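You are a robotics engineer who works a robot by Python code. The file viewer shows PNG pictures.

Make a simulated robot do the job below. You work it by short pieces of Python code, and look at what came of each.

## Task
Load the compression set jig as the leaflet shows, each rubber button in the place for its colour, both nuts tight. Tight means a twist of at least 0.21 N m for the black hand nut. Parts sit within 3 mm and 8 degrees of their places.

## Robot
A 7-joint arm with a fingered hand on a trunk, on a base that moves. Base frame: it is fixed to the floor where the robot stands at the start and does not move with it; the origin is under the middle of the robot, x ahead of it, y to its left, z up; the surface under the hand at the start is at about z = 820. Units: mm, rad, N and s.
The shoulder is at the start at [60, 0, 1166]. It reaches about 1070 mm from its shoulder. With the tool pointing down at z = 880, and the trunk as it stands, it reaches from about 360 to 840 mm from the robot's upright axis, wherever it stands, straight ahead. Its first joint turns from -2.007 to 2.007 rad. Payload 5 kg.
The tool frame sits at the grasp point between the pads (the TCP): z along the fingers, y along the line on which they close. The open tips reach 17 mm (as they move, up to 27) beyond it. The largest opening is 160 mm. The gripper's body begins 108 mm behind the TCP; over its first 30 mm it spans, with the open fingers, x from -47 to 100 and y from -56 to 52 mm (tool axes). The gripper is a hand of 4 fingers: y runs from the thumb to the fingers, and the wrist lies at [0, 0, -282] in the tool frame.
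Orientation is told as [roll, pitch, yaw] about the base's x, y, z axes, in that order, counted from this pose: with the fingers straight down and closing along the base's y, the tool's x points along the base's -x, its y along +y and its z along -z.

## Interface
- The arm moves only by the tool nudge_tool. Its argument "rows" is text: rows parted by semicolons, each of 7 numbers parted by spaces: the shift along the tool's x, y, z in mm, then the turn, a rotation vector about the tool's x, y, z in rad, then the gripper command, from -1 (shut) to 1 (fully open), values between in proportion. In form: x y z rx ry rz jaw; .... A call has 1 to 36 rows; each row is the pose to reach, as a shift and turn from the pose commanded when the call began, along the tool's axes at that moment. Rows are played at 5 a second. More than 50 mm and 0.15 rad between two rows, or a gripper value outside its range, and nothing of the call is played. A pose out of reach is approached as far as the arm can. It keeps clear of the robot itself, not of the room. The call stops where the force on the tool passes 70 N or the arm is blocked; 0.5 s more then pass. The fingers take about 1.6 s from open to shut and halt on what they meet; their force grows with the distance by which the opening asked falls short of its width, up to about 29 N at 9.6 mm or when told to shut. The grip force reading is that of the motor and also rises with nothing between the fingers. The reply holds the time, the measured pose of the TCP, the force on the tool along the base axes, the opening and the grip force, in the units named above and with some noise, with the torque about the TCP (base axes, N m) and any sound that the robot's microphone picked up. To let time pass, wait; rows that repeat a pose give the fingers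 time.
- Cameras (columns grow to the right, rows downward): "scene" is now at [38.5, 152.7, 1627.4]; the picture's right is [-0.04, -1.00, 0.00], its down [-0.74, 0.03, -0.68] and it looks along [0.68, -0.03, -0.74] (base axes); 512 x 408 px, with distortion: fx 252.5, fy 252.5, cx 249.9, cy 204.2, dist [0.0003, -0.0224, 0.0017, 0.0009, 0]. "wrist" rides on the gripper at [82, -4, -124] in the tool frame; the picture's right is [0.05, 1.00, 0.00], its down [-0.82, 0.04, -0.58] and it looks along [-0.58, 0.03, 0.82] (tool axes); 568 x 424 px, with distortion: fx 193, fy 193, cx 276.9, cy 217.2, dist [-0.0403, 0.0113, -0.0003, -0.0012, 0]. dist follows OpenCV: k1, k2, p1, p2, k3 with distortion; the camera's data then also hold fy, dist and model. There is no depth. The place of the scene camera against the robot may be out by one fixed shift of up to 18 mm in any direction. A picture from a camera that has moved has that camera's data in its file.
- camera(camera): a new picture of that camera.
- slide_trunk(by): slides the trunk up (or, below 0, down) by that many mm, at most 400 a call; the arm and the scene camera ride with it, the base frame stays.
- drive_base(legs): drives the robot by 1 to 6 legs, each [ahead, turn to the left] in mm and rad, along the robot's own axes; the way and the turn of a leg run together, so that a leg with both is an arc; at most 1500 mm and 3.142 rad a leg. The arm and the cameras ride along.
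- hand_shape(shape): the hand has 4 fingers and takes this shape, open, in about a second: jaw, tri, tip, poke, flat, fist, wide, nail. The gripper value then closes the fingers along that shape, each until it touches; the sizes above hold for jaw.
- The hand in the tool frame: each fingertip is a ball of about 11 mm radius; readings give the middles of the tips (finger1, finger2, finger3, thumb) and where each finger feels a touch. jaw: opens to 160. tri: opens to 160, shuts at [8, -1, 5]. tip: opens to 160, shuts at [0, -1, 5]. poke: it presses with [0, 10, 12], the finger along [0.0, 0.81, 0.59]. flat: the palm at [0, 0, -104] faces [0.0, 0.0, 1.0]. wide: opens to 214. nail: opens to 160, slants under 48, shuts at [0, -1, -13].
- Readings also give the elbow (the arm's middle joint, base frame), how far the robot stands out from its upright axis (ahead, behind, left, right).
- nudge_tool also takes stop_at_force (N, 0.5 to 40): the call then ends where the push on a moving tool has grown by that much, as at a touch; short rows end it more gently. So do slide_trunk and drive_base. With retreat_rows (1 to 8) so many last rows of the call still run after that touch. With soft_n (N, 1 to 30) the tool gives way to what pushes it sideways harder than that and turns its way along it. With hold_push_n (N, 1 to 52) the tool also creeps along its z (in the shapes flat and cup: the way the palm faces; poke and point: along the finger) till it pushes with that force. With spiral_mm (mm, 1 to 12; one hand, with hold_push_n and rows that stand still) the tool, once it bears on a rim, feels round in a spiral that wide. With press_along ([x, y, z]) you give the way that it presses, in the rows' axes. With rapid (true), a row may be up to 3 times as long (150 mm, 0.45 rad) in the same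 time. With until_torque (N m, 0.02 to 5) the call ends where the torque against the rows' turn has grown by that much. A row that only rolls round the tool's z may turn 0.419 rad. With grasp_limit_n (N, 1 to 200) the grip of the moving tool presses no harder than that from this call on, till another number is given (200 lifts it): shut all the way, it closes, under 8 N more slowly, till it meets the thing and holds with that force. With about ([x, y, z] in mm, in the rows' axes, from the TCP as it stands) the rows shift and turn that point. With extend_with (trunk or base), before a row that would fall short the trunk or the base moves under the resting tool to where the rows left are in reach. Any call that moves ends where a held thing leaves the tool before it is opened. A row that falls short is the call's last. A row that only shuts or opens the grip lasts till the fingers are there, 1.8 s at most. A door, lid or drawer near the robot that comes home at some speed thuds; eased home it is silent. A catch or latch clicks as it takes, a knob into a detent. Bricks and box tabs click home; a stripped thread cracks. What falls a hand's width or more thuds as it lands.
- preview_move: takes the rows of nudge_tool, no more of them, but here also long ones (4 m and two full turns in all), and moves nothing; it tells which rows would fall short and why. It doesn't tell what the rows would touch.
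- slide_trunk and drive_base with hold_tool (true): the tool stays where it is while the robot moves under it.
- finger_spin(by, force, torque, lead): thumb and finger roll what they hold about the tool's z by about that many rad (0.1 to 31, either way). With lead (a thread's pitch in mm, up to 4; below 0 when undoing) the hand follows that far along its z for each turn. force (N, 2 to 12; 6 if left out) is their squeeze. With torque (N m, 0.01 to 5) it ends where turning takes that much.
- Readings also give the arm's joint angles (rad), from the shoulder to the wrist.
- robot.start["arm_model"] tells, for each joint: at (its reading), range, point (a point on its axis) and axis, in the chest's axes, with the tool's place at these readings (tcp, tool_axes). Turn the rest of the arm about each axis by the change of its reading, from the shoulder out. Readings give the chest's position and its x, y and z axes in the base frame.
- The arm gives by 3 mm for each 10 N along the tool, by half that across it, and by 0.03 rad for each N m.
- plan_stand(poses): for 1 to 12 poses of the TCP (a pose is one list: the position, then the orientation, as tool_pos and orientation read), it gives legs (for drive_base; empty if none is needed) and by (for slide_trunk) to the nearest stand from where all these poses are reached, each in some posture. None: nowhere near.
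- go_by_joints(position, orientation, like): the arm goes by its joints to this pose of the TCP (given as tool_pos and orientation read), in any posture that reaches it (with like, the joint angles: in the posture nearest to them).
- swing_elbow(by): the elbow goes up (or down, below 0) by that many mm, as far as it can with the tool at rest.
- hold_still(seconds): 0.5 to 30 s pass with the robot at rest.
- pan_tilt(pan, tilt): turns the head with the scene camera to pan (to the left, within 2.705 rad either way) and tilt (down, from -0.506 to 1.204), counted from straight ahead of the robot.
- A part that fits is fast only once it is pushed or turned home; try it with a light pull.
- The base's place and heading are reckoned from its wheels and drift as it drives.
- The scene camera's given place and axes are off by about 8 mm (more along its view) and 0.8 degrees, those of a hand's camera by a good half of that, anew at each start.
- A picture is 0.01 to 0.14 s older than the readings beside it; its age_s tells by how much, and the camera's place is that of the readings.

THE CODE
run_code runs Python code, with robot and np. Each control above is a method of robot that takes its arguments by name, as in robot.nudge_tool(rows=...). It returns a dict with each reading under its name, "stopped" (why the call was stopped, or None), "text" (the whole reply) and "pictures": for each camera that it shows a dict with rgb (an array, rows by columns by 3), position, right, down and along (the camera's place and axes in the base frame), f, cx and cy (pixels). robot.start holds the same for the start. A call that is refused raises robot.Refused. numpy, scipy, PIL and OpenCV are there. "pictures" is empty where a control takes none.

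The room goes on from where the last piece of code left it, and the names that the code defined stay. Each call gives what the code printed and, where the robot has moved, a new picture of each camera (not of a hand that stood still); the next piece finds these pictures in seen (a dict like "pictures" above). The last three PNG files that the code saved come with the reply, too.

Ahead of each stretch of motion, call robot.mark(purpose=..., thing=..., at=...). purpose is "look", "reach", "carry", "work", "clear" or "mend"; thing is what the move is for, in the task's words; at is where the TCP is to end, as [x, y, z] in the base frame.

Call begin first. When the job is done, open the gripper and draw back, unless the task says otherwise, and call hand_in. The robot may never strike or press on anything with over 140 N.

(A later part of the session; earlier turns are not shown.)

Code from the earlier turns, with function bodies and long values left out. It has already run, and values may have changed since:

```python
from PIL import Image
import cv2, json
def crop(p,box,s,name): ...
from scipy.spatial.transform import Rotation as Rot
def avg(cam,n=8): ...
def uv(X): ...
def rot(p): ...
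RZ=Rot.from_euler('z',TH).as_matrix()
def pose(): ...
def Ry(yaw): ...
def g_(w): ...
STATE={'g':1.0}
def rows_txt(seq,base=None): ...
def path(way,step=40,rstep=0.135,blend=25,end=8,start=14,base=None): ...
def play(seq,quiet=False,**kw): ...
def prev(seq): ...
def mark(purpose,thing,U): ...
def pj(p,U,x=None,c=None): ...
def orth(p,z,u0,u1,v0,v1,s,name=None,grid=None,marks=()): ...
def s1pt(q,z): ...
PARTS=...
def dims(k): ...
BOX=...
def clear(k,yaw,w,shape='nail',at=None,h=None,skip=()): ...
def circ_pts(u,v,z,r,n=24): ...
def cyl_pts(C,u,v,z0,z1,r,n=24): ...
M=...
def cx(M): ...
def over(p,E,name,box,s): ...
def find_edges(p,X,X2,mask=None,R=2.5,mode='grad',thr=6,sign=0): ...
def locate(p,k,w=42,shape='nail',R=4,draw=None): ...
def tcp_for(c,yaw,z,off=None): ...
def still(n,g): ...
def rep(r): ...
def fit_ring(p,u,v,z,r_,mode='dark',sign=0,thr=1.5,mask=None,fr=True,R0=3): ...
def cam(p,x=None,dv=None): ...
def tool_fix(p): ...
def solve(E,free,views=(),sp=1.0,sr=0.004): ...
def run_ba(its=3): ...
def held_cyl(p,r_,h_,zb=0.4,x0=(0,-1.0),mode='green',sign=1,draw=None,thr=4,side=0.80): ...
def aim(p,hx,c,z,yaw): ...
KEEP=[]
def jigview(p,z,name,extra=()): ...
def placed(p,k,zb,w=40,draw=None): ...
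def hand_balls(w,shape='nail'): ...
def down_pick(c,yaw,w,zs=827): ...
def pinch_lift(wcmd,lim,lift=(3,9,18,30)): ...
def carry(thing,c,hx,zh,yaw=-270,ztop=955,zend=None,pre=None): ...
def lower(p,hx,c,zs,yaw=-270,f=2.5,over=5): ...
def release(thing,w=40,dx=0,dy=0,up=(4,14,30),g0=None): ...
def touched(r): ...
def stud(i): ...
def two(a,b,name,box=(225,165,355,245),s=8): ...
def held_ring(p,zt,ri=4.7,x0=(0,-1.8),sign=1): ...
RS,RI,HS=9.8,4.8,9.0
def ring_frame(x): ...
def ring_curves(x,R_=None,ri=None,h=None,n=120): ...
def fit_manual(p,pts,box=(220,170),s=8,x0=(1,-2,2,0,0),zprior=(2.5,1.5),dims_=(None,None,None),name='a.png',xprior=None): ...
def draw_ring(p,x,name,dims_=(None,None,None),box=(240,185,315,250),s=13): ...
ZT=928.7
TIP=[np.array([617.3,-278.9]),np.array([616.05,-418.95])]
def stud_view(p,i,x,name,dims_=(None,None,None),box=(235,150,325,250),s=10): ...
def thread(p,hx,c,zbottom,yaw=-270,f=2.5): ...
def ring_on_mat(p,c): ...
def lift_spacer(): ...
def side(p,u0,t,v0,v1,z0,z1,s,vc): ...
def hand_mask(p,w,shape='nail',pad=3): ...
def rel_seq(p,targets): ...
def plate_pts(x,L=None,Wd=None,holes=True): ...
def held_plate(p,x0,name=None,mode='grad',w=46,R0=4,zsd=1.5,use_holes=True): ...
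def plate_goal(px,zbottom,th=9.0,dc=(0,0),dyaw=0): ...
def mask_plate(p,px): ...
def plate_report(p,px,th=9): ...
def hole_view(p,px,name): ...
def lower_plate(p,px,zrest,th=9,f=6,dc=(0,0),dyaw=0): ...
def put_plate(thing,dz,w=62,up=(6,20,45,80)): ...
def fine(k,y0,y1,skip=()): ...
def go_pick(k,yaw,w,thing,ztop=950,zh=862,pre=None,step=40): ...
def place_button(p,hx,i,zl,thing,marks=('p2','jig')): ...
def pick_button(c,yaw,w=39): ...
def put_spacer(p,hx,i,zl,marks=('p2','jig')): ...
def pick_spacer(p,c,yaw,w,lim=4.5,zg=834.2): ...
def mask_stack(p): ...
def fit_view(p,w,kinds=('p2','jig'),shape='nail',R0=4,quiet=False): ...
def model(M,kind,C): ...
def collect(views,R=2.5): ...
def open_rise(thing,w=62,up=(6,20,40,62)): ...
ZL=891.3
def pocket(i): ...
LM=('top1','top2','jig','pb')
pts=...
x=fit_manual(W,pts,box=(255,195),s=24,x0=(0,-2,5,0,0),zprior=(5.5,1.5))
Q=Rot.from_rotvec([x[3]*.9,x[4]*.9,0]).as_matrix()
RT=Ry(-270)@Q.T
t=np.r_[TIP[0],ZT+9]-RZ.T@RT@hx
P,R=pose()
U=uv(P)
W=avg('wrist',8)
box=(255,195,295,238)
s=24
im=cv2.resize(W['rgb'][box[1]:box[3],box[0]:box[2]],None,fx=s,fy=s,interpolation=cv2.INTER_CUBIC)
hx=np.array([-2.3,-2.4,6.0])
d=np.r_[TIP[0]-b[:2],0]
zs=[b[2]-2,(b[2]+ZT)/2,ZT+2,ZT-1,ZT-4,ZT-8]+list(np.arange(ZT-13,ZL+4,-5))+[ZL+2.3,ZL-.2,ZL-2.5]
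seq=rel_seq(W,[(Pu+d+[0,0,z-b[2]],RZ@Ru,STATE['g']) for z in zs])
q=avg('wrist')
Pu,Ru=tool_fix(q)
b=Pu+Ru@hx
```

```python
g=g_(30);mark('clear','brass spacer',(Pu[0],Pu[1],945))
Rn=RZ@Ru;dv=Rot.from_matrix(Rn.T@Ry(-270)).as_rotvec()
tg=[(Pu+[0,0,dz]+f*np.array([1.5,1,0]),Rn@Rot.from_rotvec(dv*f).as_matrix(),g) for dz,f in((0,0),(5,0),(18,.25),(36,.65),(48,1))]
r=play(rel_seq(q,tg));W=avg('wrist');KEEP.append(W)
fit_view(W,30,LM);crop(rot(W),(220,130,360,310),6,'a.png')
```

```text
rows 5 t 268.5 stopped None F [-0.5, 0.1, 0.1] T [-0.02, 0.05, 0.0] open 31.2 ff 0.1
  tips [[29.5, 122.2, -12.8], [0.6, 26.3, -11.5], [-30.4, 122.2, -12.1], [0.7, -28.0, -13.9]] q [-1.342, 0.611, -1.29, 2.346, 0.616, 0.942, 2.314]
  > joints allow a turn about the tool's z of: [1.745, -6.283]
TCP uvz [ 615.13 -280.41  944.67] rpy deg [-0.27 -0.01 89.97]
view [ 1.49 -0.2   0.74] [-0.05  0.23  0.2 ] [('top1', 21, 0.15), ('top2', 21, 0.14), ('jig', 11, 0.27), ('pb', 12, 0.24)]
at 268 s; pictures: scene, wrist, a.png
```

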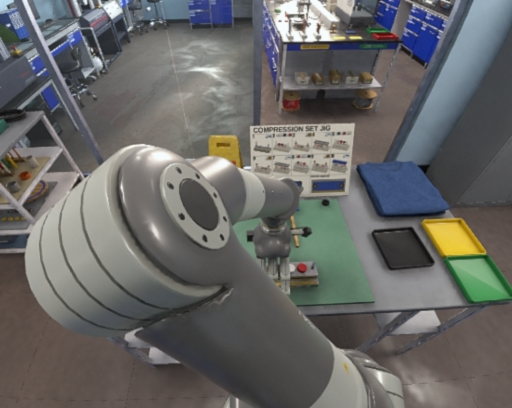

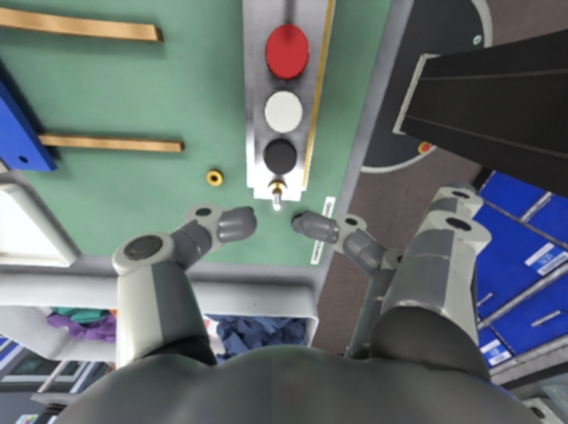

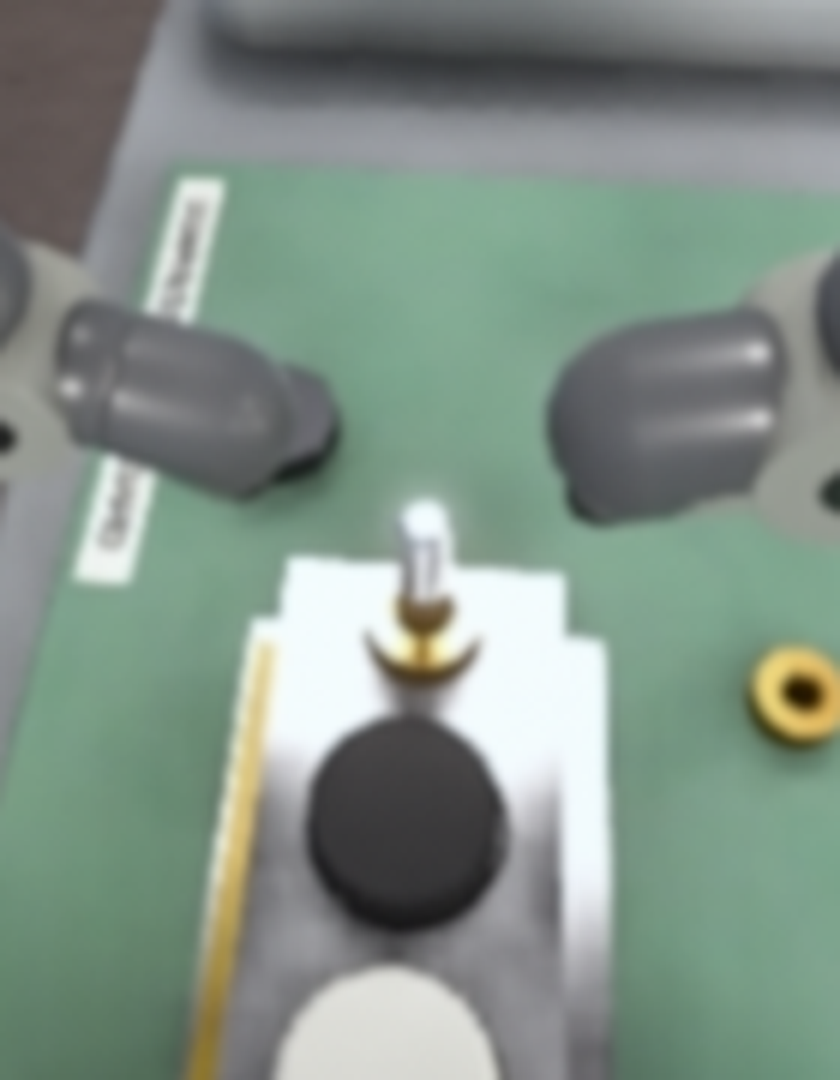

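```python
print(BOX)
fine('sp4',-372,-335)
print(locate(W,'sp4',30))
```

```text
{'pb': (893, 942.5, -433.5, -267, 21.5), 'jig': (581, 653, -439, -259, 23.5), 'bat1': (731, 952, -306, -296, 12.5), 'bat2': (731, 952, -405, -395, 12.5), 'laundry': (490, 1200, -35, 300, 70), 'wtray': (975, 1110, -235, -75, 20), 'leaf': (987, 1200, -665, -255, 8), 'leaf2': (1005, 1200, -665, -255, 40), 'leaf3': (1020, 1200, -665, -255, 70), 'leaf4': (1040, 1200, -665, -255, 120), 'leaf5': (1060, 1200, -665, -255, 300), 'btray': (640, 850, -850, -655, 25), 'stack': (593, 641, -433, -266, 72)}
sp4 [(-372, 18, 'stud'), (-369, 15, 'stud'), (-366, 12, 'stud'), (-363, 10, 'stud'), (-360, 8, 'stud'), (-357, 6, 'stud'), (-354, 5, 'stud'), (-351, 5, 'stud'), (-348, 5, 'stud'), (-345, 6, 'bat1'), (-342, 3, 'bat1'), (-339, 1, 'bat1'), (-336, -1, 'bat1')]
sp4 at 698.9 -261.2 was [699.2, -262.2] n 16 rms 0.47
[ 698.87 -261.19]
at 268 s; pictures: none, as the robot has not moved
```

```python
PARTS['sp4']=[698.9,-261.5]
for y in(-360,-352):
    t=tcp_for(PARTS['sp4'],y,858)
    seq=path([((t[0],t[1],946),Ry(y),31),(t,Ry(y),31),((t[0],t[1],834),Ry(y),31)],blend=15);print(y,len(seq));prev(seq)
```

```text
-360 16
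would fall short: row 14, 15, 16 (row 14: the arm would meet the robot's body; short by 16.0 mm and 0.0 rad; another posture of the arm reaches the last pose; with extend_with the robot looks for a place from which the rows are in reach)
fingertips at the last pose, as now bent (base frame): [[652.0, 209.0, 846.0], [725.0, 140.0, 844.0], [704.0, 239.0, 846.0], [751.0, 93.0, 848.0]]
-352 15
would fall short: row 14, 15 (row 14: the arm would meet the robot's body; short by 8.0 mm and 0.0 rad; another posture of the arm reaches the last pose; with extend_with the robot looks for a place from which the rows are in reach)
fingertips at the last pose, as now bent (base frame): [[640.0, 196.0, 846.0], [722.0, 138.0, 844.0], [687.0, 233.0, 846.0], [755.0, 95.0, 848.0]]
at 268 s; pictures: scene, wrist
```

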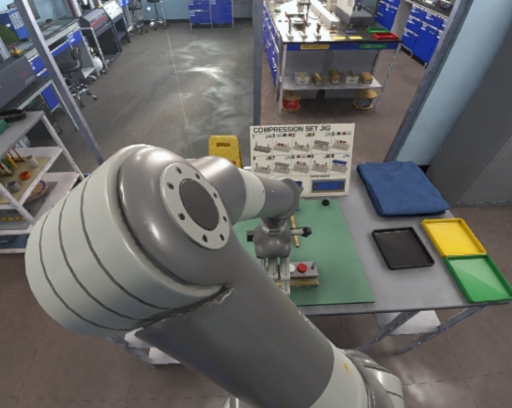

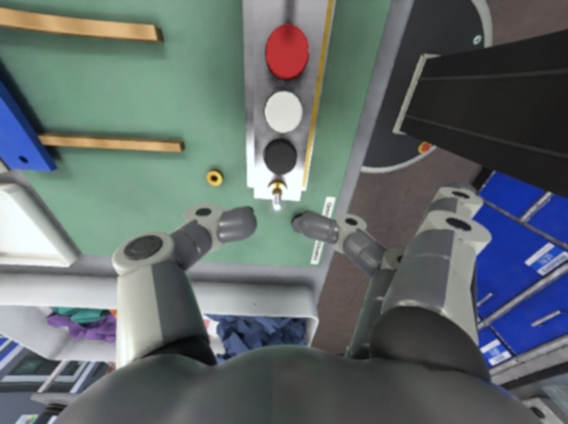

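```python
YS=-168;k='sp4'
t=tcp_for(PARTS['sp4'],YS,858)
seq=path([((t[0],t[1],946),Ry(YS),31),(t,Ry(YS),31),((t[0],t[1],834),Ry(YS),31)],blend=15)
tx=robot.preview_move(rows=rows_txt(seq))['text'];print(tx)
# clearance of the hand to the stud tips along the way
def sweep(seq,w):
    B=hand_balls(w,'nail');best=99
    for P_,R_,g_2 in seq:
        X=(B[:,:3]@R_.T+P_)@RZ
        for c_ in TIP:
            d=np.hypot(np.maximum(np.hypot(X[:,0]-c_[0],X[:,1]-c_[1])-3.5,0),np.maximum(X[:,2]-ZT,0))-B[:,3];best=min(best,d.min())
    return best
print('stud clearance',sweep(seq,31))
```

```text
every row is in reach
fingertips at the last pose, as now bent (base frame): [[842.0, 43.0, 847.0], [756.0, 96.0, 845.0], [798.0, 3.0, 847.0], [721.0, 136.0, 847.0]]
stud clearance 15.37840734956717
at 268 s; pictures: scene, wrist
```

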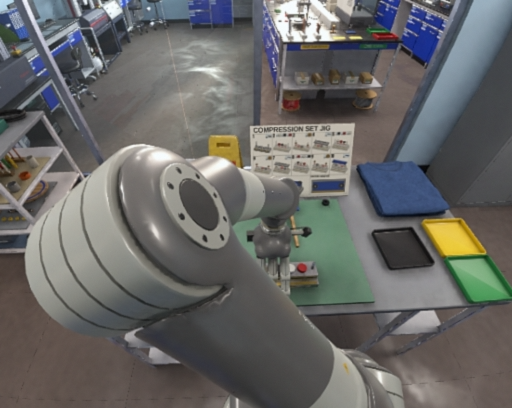

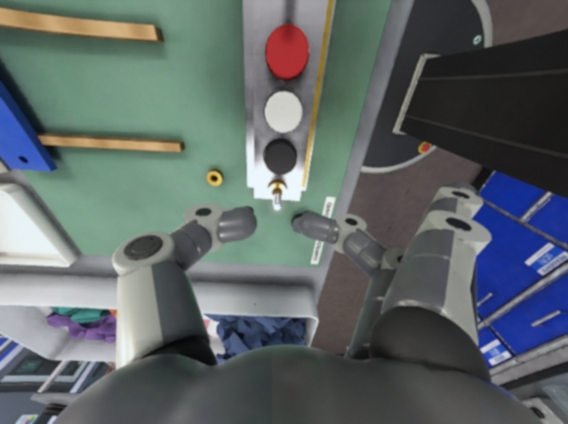

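```python
W=go_pick(k,YS,31,'brass spacer',zh=858,ztop=948)
c=locate(W,k,31,draw='a.png'); c2=ring_on_mat(W,c); print(c,c2)
```

```text
rows 17 t 272.3 stopped None F [0.2, 0.0, -0.6] T [-0.03, 0.01, 0.03] open 31.1 ff 0.2
  tips [[29.5, 122.2, -12.8], [0.6, 26.3, -11.5], [-30.9, 121.0, -13.1], [0.7, -28.0, -13.9]] q [-0.71, 0.66, -0.574, 2.093, 0.487, 0.663, 0.845]
  > joints allow a turn about the tool's z of: [3.142, -5.061]
TCP uvz [ 700.87 -264.53  857.67] rpy deg [   0.35    0.02 -168.01]
sp4 at 698.9 -261.8 was [698.9, -261.5] n 14 rms 0.67
hole (array([ 699.61, -262.22,    4.01]), 36, 0.14)
[ 698.95 -261.75] [ 699.61 -262.22]
at 272 s; pictures: scene, wrist, a.png
```

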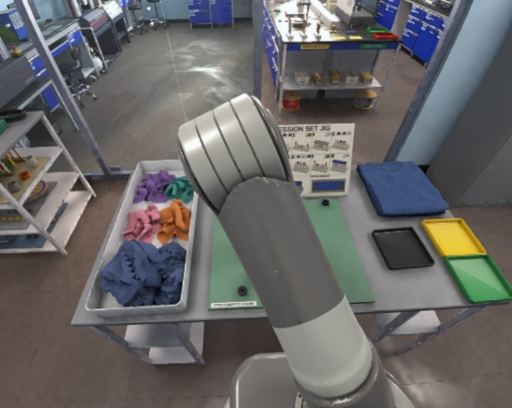

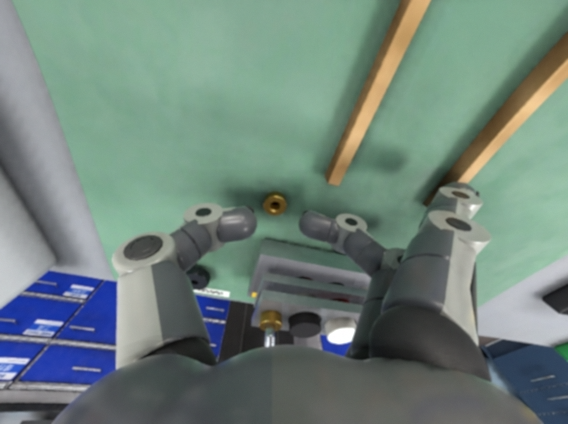

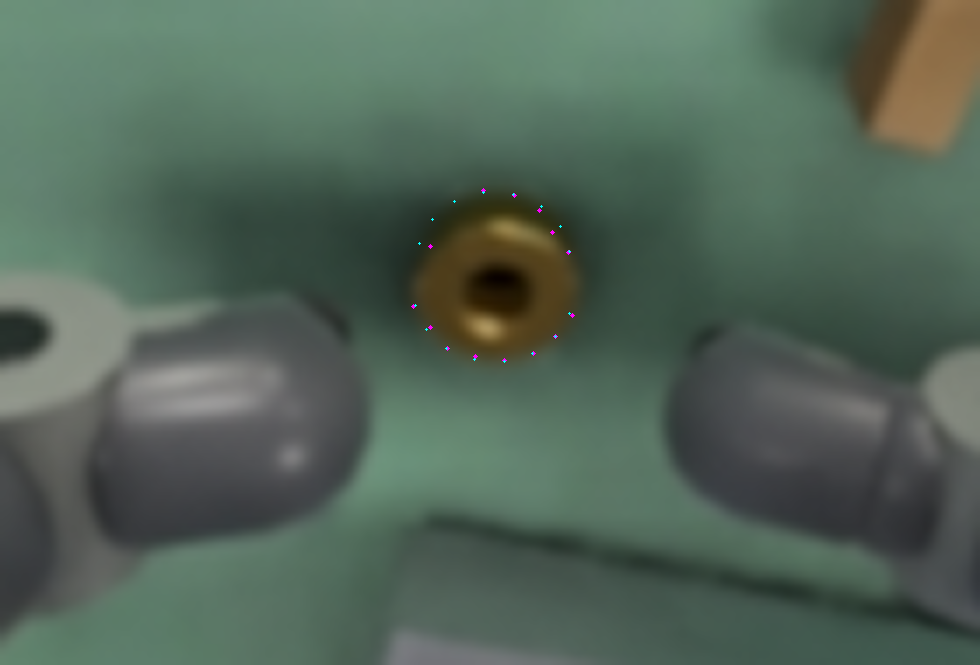

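```python
r,Wq=pick_spacer(W,.5*c+.5*c2,YS,30,zg=834.0)
if 11<=r['opening']<=17:
    mark('carry','brass spacer',(*TIP[1],898)); W=lift_spacer()
    hx=np.array([0.3,-2.2,5.5]); draw_ring(W,[*hx,0,0],'a.png'); draw_ring(Wq,None,'b.png')
else:
    draw_ring(Wq,None,'b.png')
```

```text
rows 6 t 275.0 stopped None F [-0.1, -0.6, 3.3] T [-0.18, -0.12, 0.04] open 12.5 ff 4.7
  tips [[30.2, 114.7, -7.5], [0.0, 15.0, -12.0], [-29.8, 115.6, -6.2], [-0.3, -21.0, -13.5]] q [-0.67, 0.698, -0.527, 2.093, 0.546, 0.611, 0.819]
  > touch: [-, [-0.5, 7.2, -5.1], [-30.3, 115.5, 3.1], [0.7, -12.2, -7.5]]
  > joints allow a turn about the tool's z of: [2.967, -5.236]
TCP uvz [ 697.55 -264.    835.29] rpy deg [   0.02    0.06 -168.05]
t 277.0 stopped None F [0.4, -0.4, -0.1] T [0.03, -0.01, -0.04] open 11.4 ff 4.9
  tips [[30.1, 102.1, -0.3], [0.0, 15.0, -12.0], [-30.2, 102.5, 0.9], [-0.3, -20.2, -14.4]]
  > touch: [-, [-3.4, 7.5, -3.5], -, [0.8, -12.6, -2.9]]
TCP uvz [ 698.25 -261.64  861.65] rpy deg [  -0.28    0.29 -168.05]
at 277 s; pictures: scene, wrist, a.png, b.png
```

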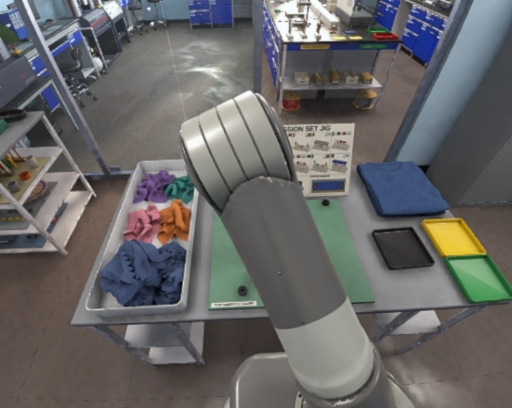

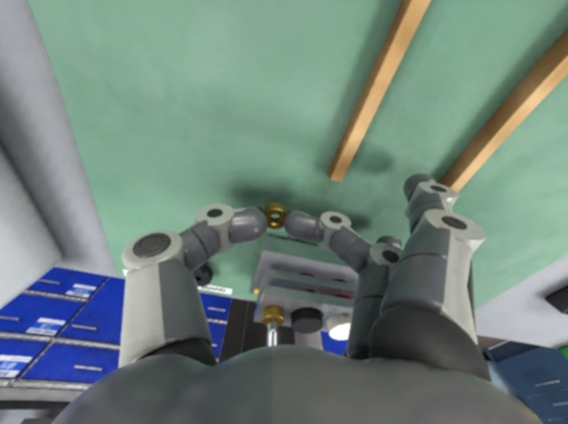

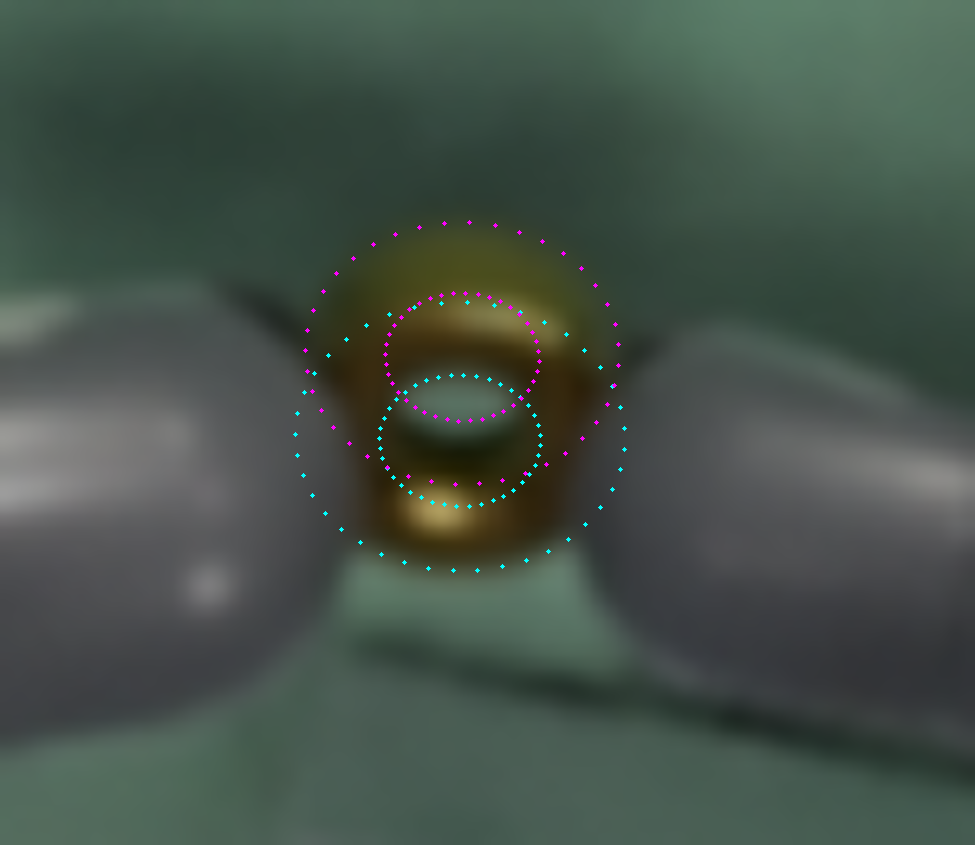

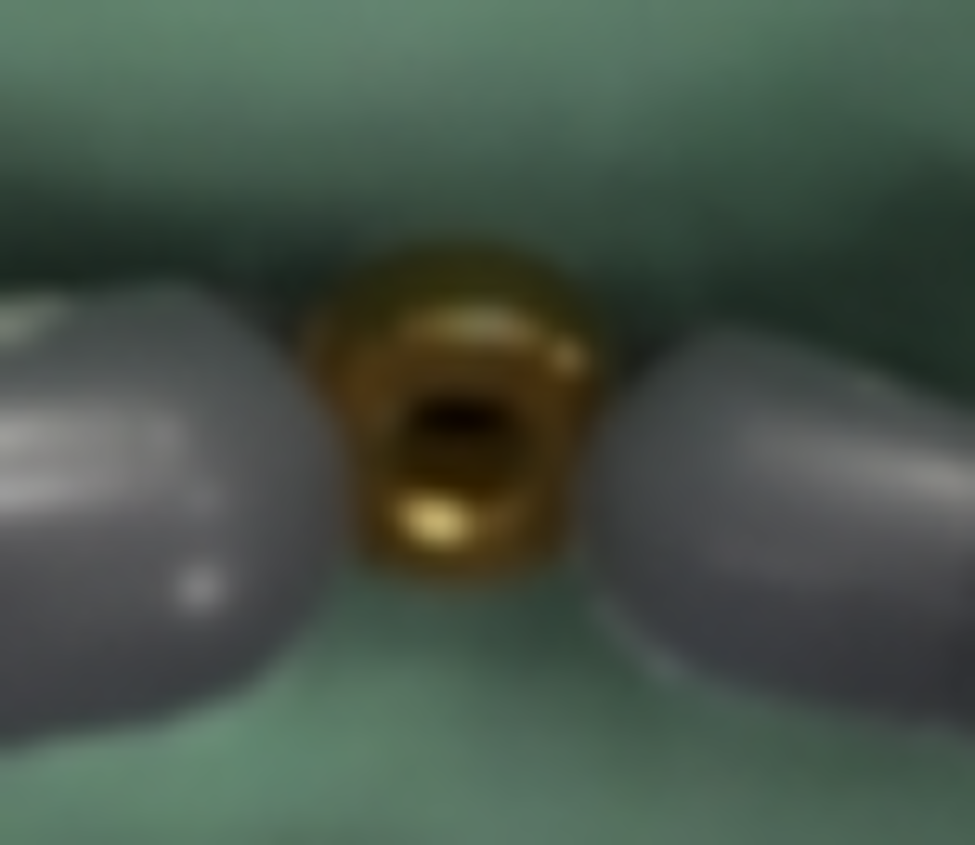

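```python
hx=np.array([-0.2,-2.3,5.8]);PARTS.pop(k)
W=carry('brass spacer',TIP[1],hx,ZT+hx[2]+9,ztop=955,zend=898); fit_view(W,14,LM); stud_view(W,1,[*hx,0,0],'a.png')
```

```text
rows 18 t 281.0 stopped None F [-0.5, -0.3, 0.4] T [0.01, -0.01, -0.01] open 11.4 ff 4.6
  tips [[30.1, 102.1, -0.3], [0.0, 15.0, -12.0], [-30.2, 102.5, 0.9], [-0.3, -20.2, -14.4]] q [-0.942, 0.581, -1.25, 2.347, 0.581, 0.915, 1.981]
  > touch: [-, [-2.1, 7.6, -3.8], -, [-0.6, -12.2, -2.7]]
  > joints allow a turn about the tool's z of: [2.269, -6.283]
TCP uvz [ 614.93 -418.08  943.73] rpy deg [ 0.44  0.2  90.2 ]
view [ 0.99 -0.68  0.57] [0.22 0.56 0.2 ] [('top2', 21, 0.15), ('jig', 10, 0.13), ('pb', 30, 0.96)]
at 281 s; pictures: scene, wrist, a.png
```

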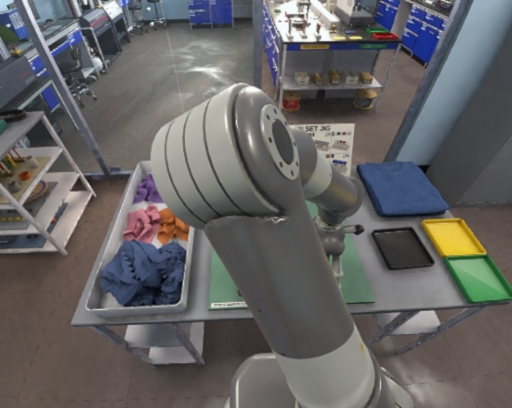

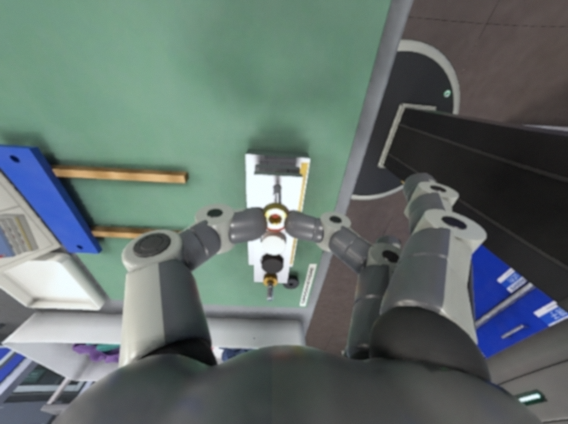

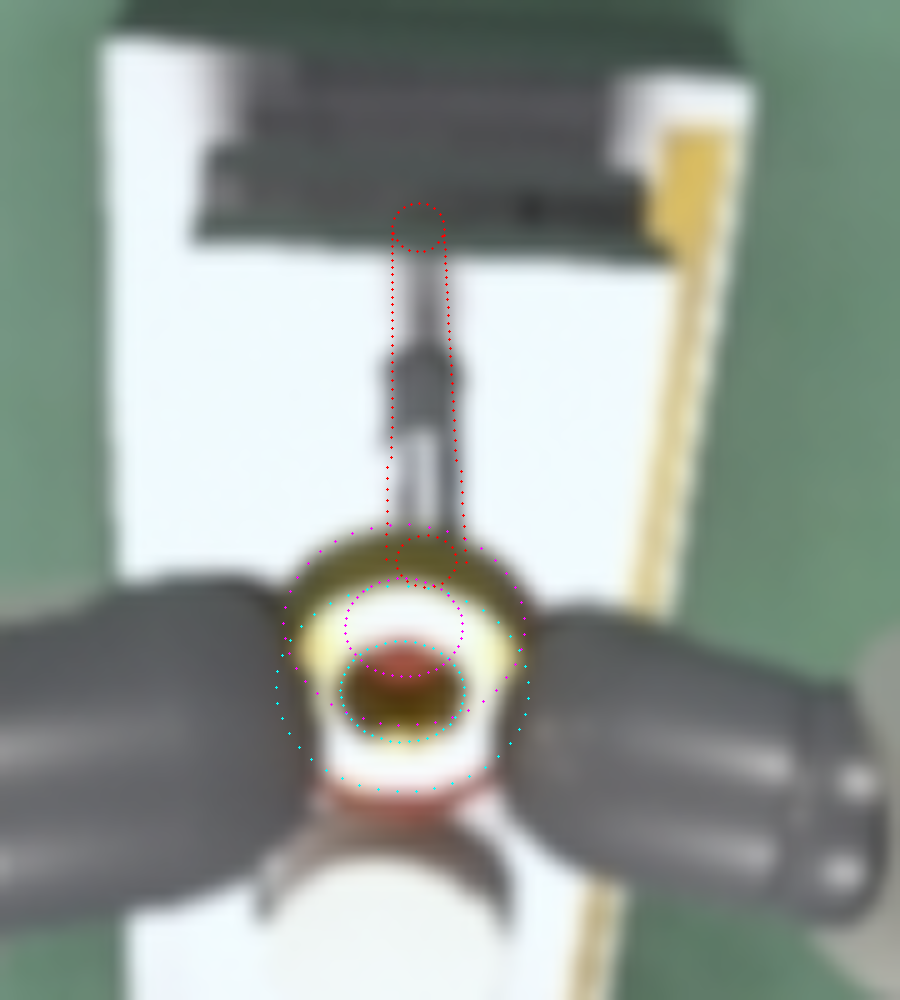

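```python
W=put_spacer(W,hx,1,ZL+.3,LM)
```

```text
shift [ -2.02  -0.44 -46.9 ]
rows 15 t 284.1 stopped stopped in row 13: the force on the tool changed by as much as was asked; the commanded pose now lies on the row's line, as far along as the tool got F [0.2, -0.6, 2.3] T [0.03, 0.01, -0.01] open 11.7 ff 4.3
  tips [[30.1, 102.1, -0.3], [0.0, 15.0, -12.0], [-30.2, 102.5, 0.9], [-0.3, -20.2, -14.4]] q [-0.824, 0.646, -1.103, 2.37, 0.761, 0.815, 1.895]
  > touch: [-, [-0.2, 7.0, -3.0], -, [-1.2, -11.9, -3.0]]
  > joints allow a turn about the tool's z of: [1.92, -6.283]
  > stopped in row 13: the force on the tool changed by as much as was asked; the commanded pose now lies on the row's line, as far along as the tool got
TCP uvz [ 612.63 -420.41  900.72] rpy deg [ 0.03  0.18 89.71]
view [ 1.48  0.94 -0.66] [0.1  0.09 0.27] [('top2', 21, 0.13), ('jig', 8, 0.55), ('pb', 24, 0.39)]
spacer [ 616.39 -419.28  894.25] tip [ 616.2 -419. ]
t 286.5 stopped None F [0.1, 0.3, 0.1] T [-0.01, 0.0, -0.01] open 30.1 ff 0.0
  tips [[29.5, 125.2, -14.6], [0.4, 25.7, -11.9], [-29.1, 122.9, -13.6], [0.6, -27.5, -13.3]]
TCP uvz [ 611.84 -418.65  943.29] rpy deg [-0.12 -0.3  89.73]
at 286 s; pictures: scene, wrist, a.png
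```

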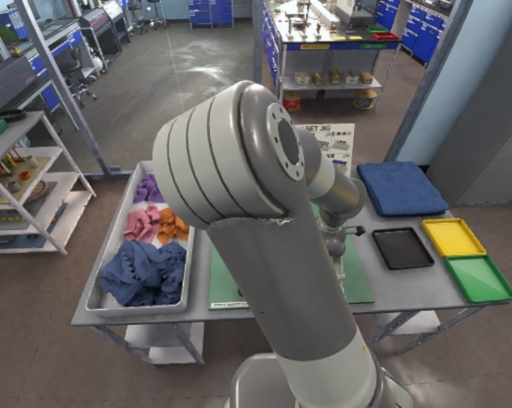

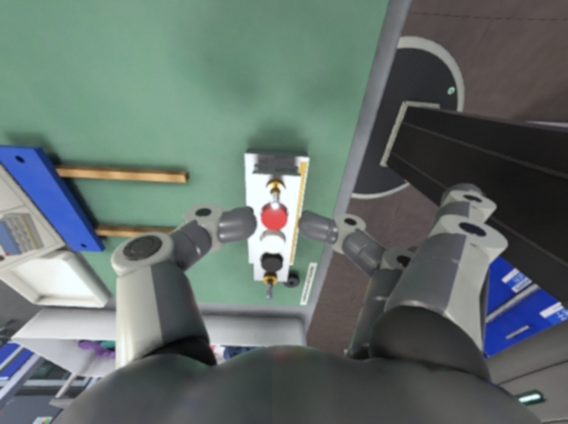

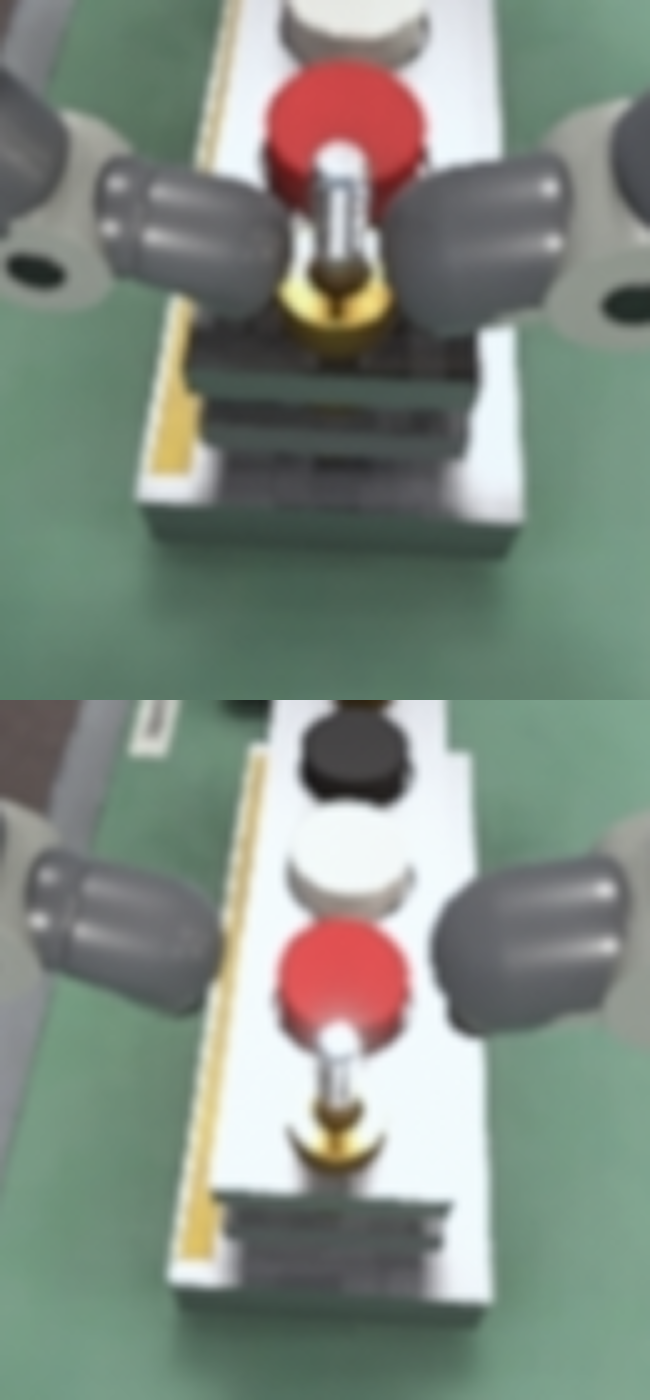

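```python
fit_view(W,30,LM)
box=(245,160,305,310);s=7
im=cv2.resize(W['rgb'][box[1]:box[3],box[0]:box[2]],None,fx=s,fy=s,interpolation=cv2.INTER_CUBIC)
im0=im.copy()
for i in(0,1):
    for z,col in((ZL,(255,0,255)),(ZL+9,(0,255,255))):
        for a in pj(W,circ_pts(*TIP[i],z,9.8,30)[0]): cv2.circle(im,(int((a[0]-box[0]+.5)*s),int((a[1]-box[1]+.5)*s)),1,col,-1)
Image.fromarray(np.hstack([im0,im])).save('a.png')
print({k:round(float(M[k]),3) for k in M if k.startswith('p') or k.startswith('top')})
```

```text
view [ 2.31 -0.35  1.85] [0.25 0.46 0.19] [('top2', 21, 0.16), ('jig', 10, 0.16), ('pb', 33, 0.82)]
{'p1u': 760.323, 'p1v': -353.425, 'p1t': 0.01, 'p2u': 840.707, 'p2v': -349.327, 'p2t': 0.009, 'pitch': 36.6, 'pbu': 917.707, 'pbv': -350.225, 'pbt': 0.007}
at 286 s; pictures: a.png
```

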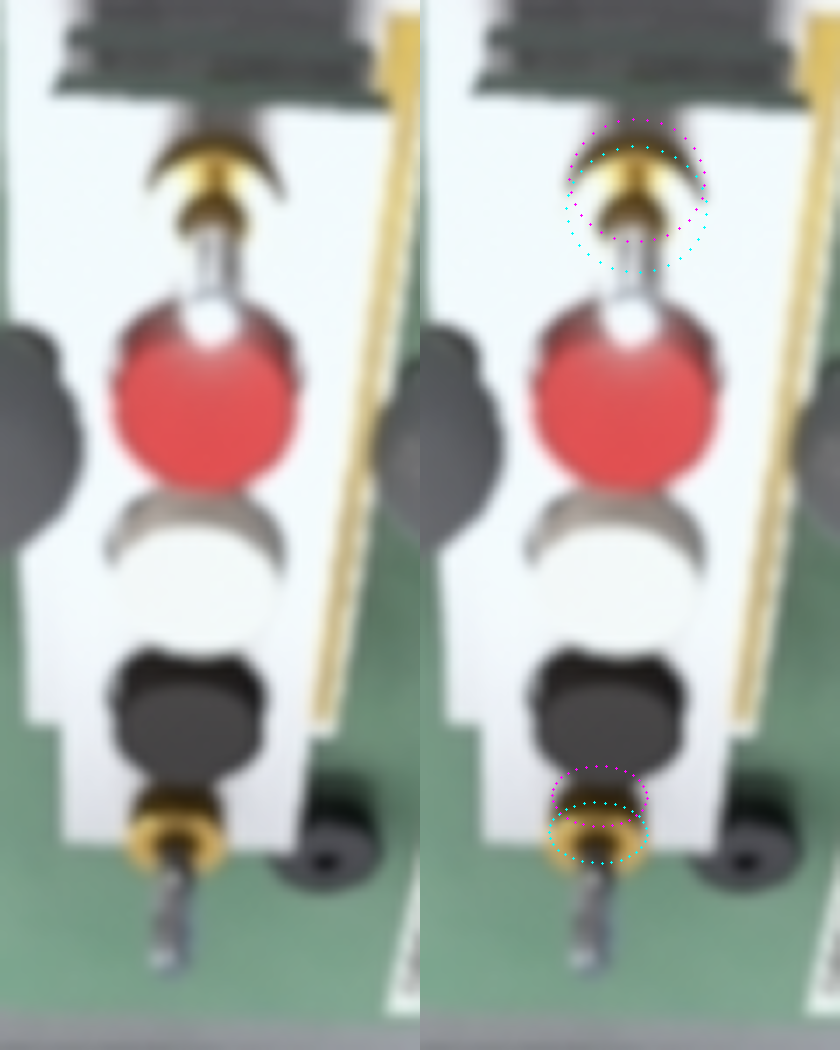

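```python
print(clear('pb',-270,58,'jaw',at=(915.4,-350.5),h=21,skip=('pb','bat1','bat2')), clear('pb',-270,62,'jaw',at=(915.4,-350.5),h=49,skip=('pb','bat1','bat2')))
yb=-270-np.degrees(M['pbt']);u0,v0=M['pbu']-2.3,M['pbv']-.3
P,R=pose();U=uv(P)
seq=path([((U[0]+10,U[1],962),R,150),((U[0]+150,U[1]+35,962),Ry(yb),90),((u0,v0,945),Ry(yb),58),((u0,v0,882),Ry(yb),58)],blend=20)
prev(seq)
```

```text
(np.float64(11.711670101197551), 'leaf2') (np.float64(23.051461606135312), 'leaf3')
every row is in reach
fingertips at the last pose, as now bent (base frame): [[877.0, 57.0, 898.0], [949.0, 132.0, 895.0], [849.0, 111.0, 896.0], [996.0, 158.0, 897.0]]
at 286 s; pictures: scene, wrist
```

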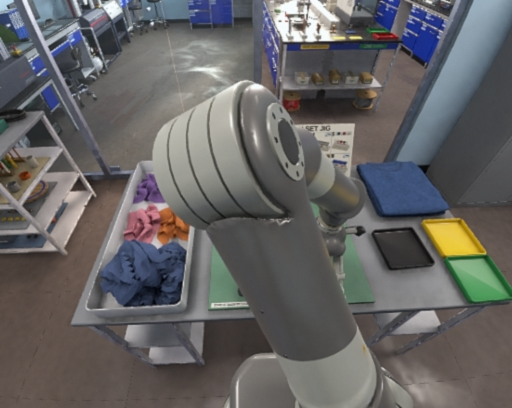

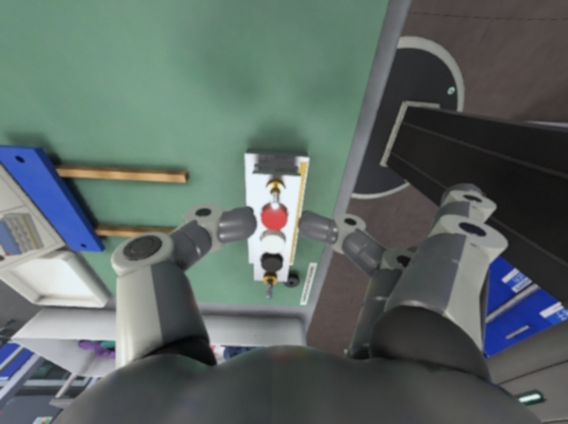

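```python
mark('reach','blue plate',(u0,v0,852))
rep(robot.hand_shape(shape='jaw'));STATE['g']=1.0
P,R=pose();U=uv(P)
seq=path([((U[0]+10,U[1],963),R,150),((U[0]+150,U[1]+35,963),Ry(yb),90),((u0,v0,945),Ry(yb),58),((u0,v0,882),Ry(yb),58)],blend=20)
r=play(seq);W=avg('wrist',8);KEEP.append(W)
fit_view(W,58,('pb',),shape='jaw')
orth(W,852.5,870,1000,-450,-250,5,'a.png',10,[])
```

```text
t 287.4 stopped None F [-0.4, -0.1, 0.1] T [0.0, 0.02, 0.02] open 159.3 ff 0.1
  tips [[30.1, 92.8, 6.2], [-0.2, 89.0, 6.9], [-30.8, 92.5, 5.9], [-0.2, -88.1, 5.0]]
TCP uvz [ 611.69 -418.92  943.02] rpy deg [-0.07 -0.31 89.72]
rows 12 t 290.3 stopped None F [0.4, 0.9, -0.4] T [-0.02, -0.01, 0.01] open 57.9 ff 0.1
  tips [[30.3, 38.9, 6.3], [-0.3, 39.3, 7.7], [-30.1, 38.9, 6.2], [-0.6, -42.2, 4.1]] q [-0.548, 1.147, -0.951, 1.321, 0.569, 1.351, 2.258]
  > joints allow a turn about the tool's z of: [1.396, -6.109]
TCP uvz [ 915.51 -350.63  883.95] rpy deg [ 0.05  0.16 89.64]
view [ 0.93 -0.06  0.83] [-0.52 -0.04  0.12] [('pb', 38, 0.27)]
at 290 s; pictures: scene, wrist, a.png
```

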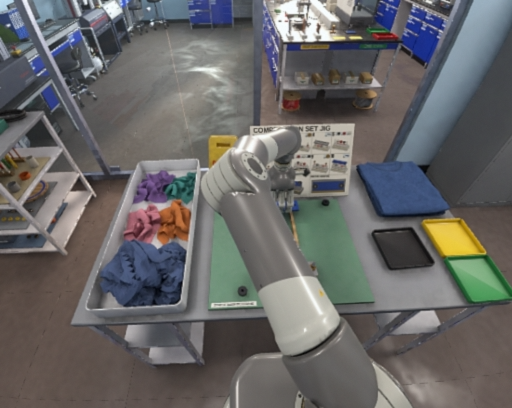

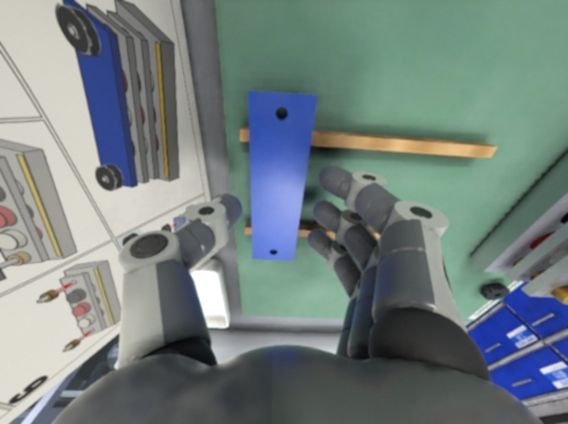

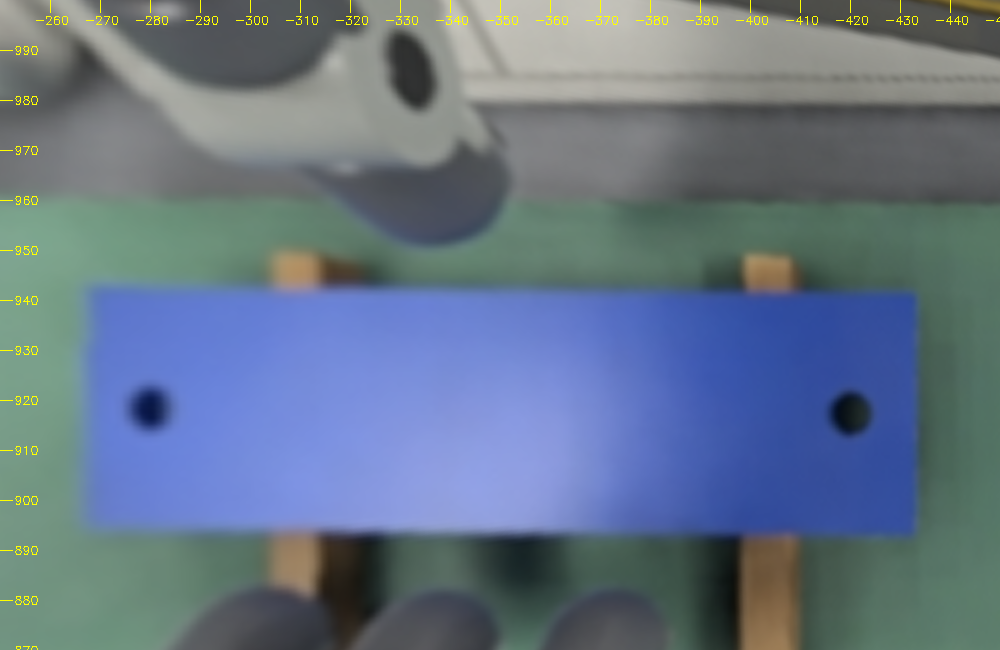

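```python
orth(W,843.7,850,960,-420,-280,7,'a.png',10,[])
im=np.rot90(W['rgb'][0:260,0:230],-1)
Image.fromarray(cv2.resize(np.ascontiguousarray(im),None,fx=4,fy=4,interpolation=cv2.INTER_CUBIC)).save('b.png')
```

```text
at 290 s; pictures: a.png, b.png
```

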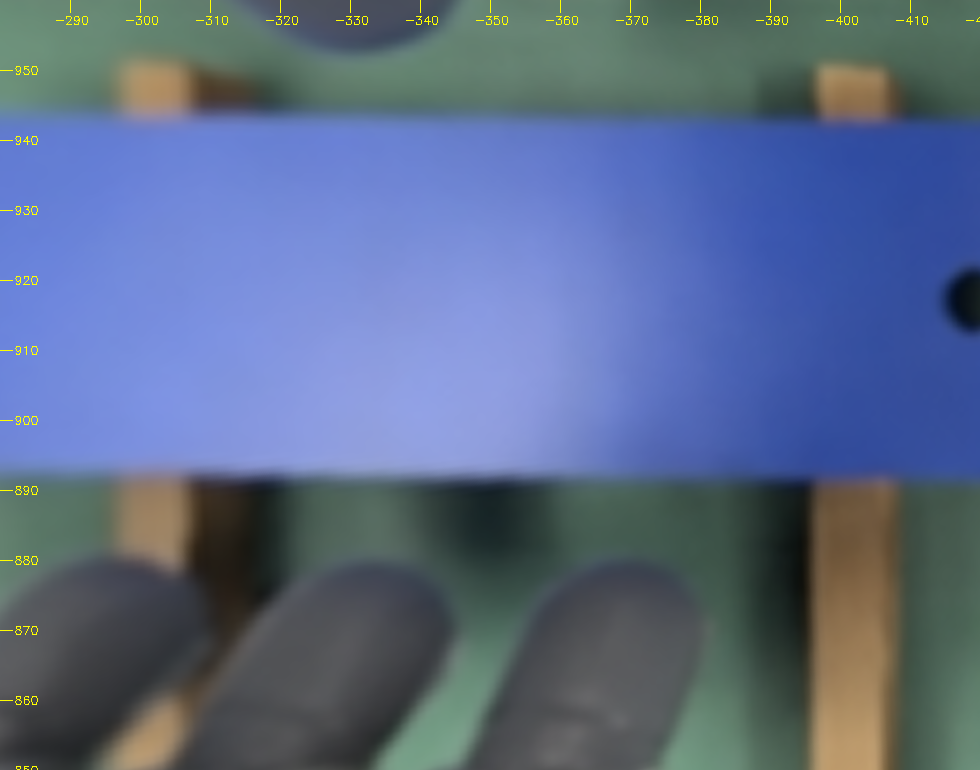

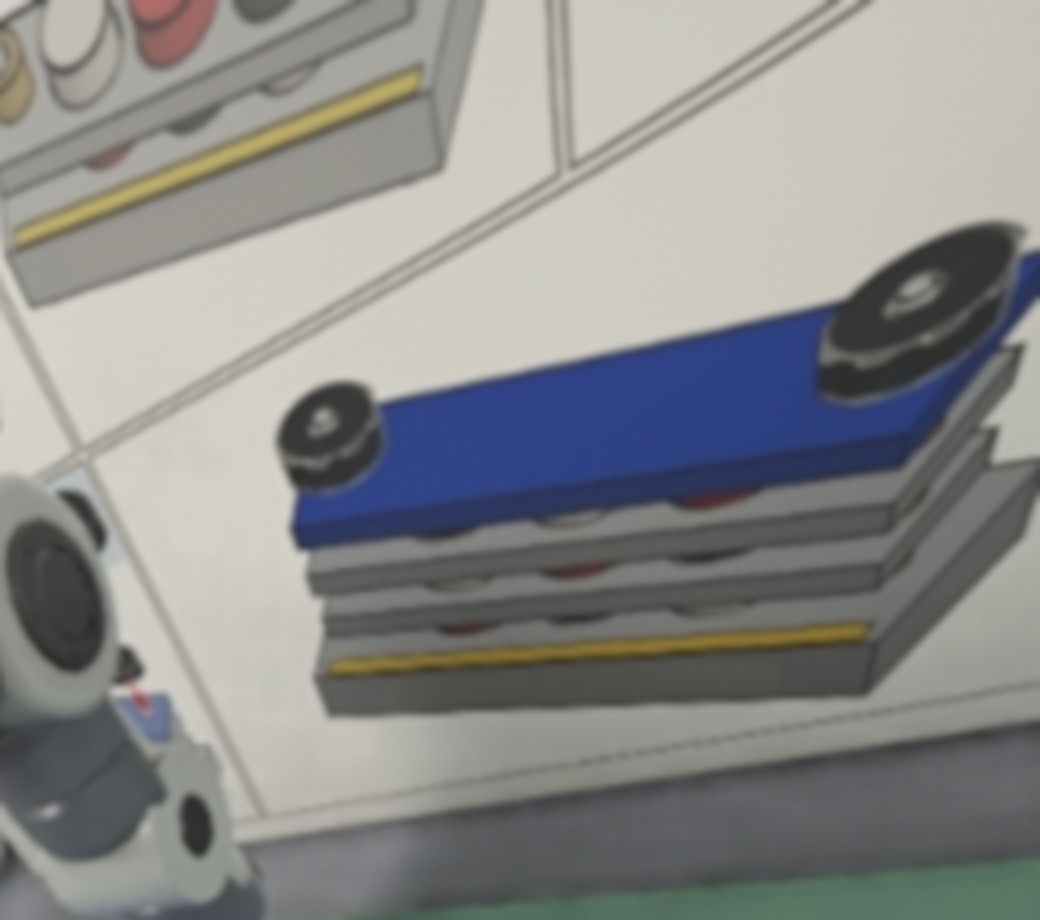

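```python
Pu,Ru=tool_fix(W);print(Pu)
v0=-351.2
r=play(rel_seq(W,[((u0,v0,z),Ry(yb),g_(w)) for z,w in((878,58),(870,57),(865,56),(860,56),(856,55),(853.5,55),(852.2,55))]),stop_at_force=5)
if r['stopped'] is None:
    r=rep(robot.nudge_tool(rows=still(2,-1),grasp_limit_n=18));STATE['g']=-1
W=avg('wrist');KEEP.append(W)
px=held_plate(W,[-1,-2,-.5,0,0,0],name='a.png')
```

```text
[ 916.43 -350.7   884.78]
rows 7 t 292.1 stopped None F [-0.6, -0.8, 1.7] T [-0.02, -0.02, -0.02] open 55.5 ff 0.0
  tips [[29.8, 37.9, 6.3], [-0.1, 39.2, 6.8], [-30.1, 37.2, 6.0], [0.4, -40.7, 4.6]] q [-0.532, 1.187, -0.923, 1.323, 0.62, 1.302, 2.257]
  > touch: [[37.9, 38.3, 19.4], [5.6, 38.5, 19.1], -, -]
  > joints allow a turn about the tool's z of: [1.047, -6.283]
TCP uvz [ 915.39 -350.6   852.14] rpy deg [-0.12 -0.26 89.64]
t 293.9 stopped None F [-1.2, -0.7, -0.9] T [-0.05, 0.04, 0.01] open 43.2 ff 17.9
  tips [[29.7, 28.7, 5.9], [0.1, 28.9, 5.9], [-29.7, 29.6, 6.6], [0.2, -35.7, 3.8]]
  > mean force: [-1.11, -0.42, 0.86]
  > touch: [[32.2, 22.4, 7.1], [0.1, 22.5, 6.0], [-30.1, 21.2, 4.4], [0.2, -27.3, 3.9]]
TCP uvz [ 915.42 -350.82  851.58] rpy deg [-0.12 -0.22 89.65]
plate top centre in tool [-1.25 -2.79 -1.21] rot deg [0.21 0.38 0.21] n 87 rms 0.23 sd [0.05 0.05 0.15 0.49 0.1  0.04]
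at 294 s; pictures: scene, wrist, a.png
```

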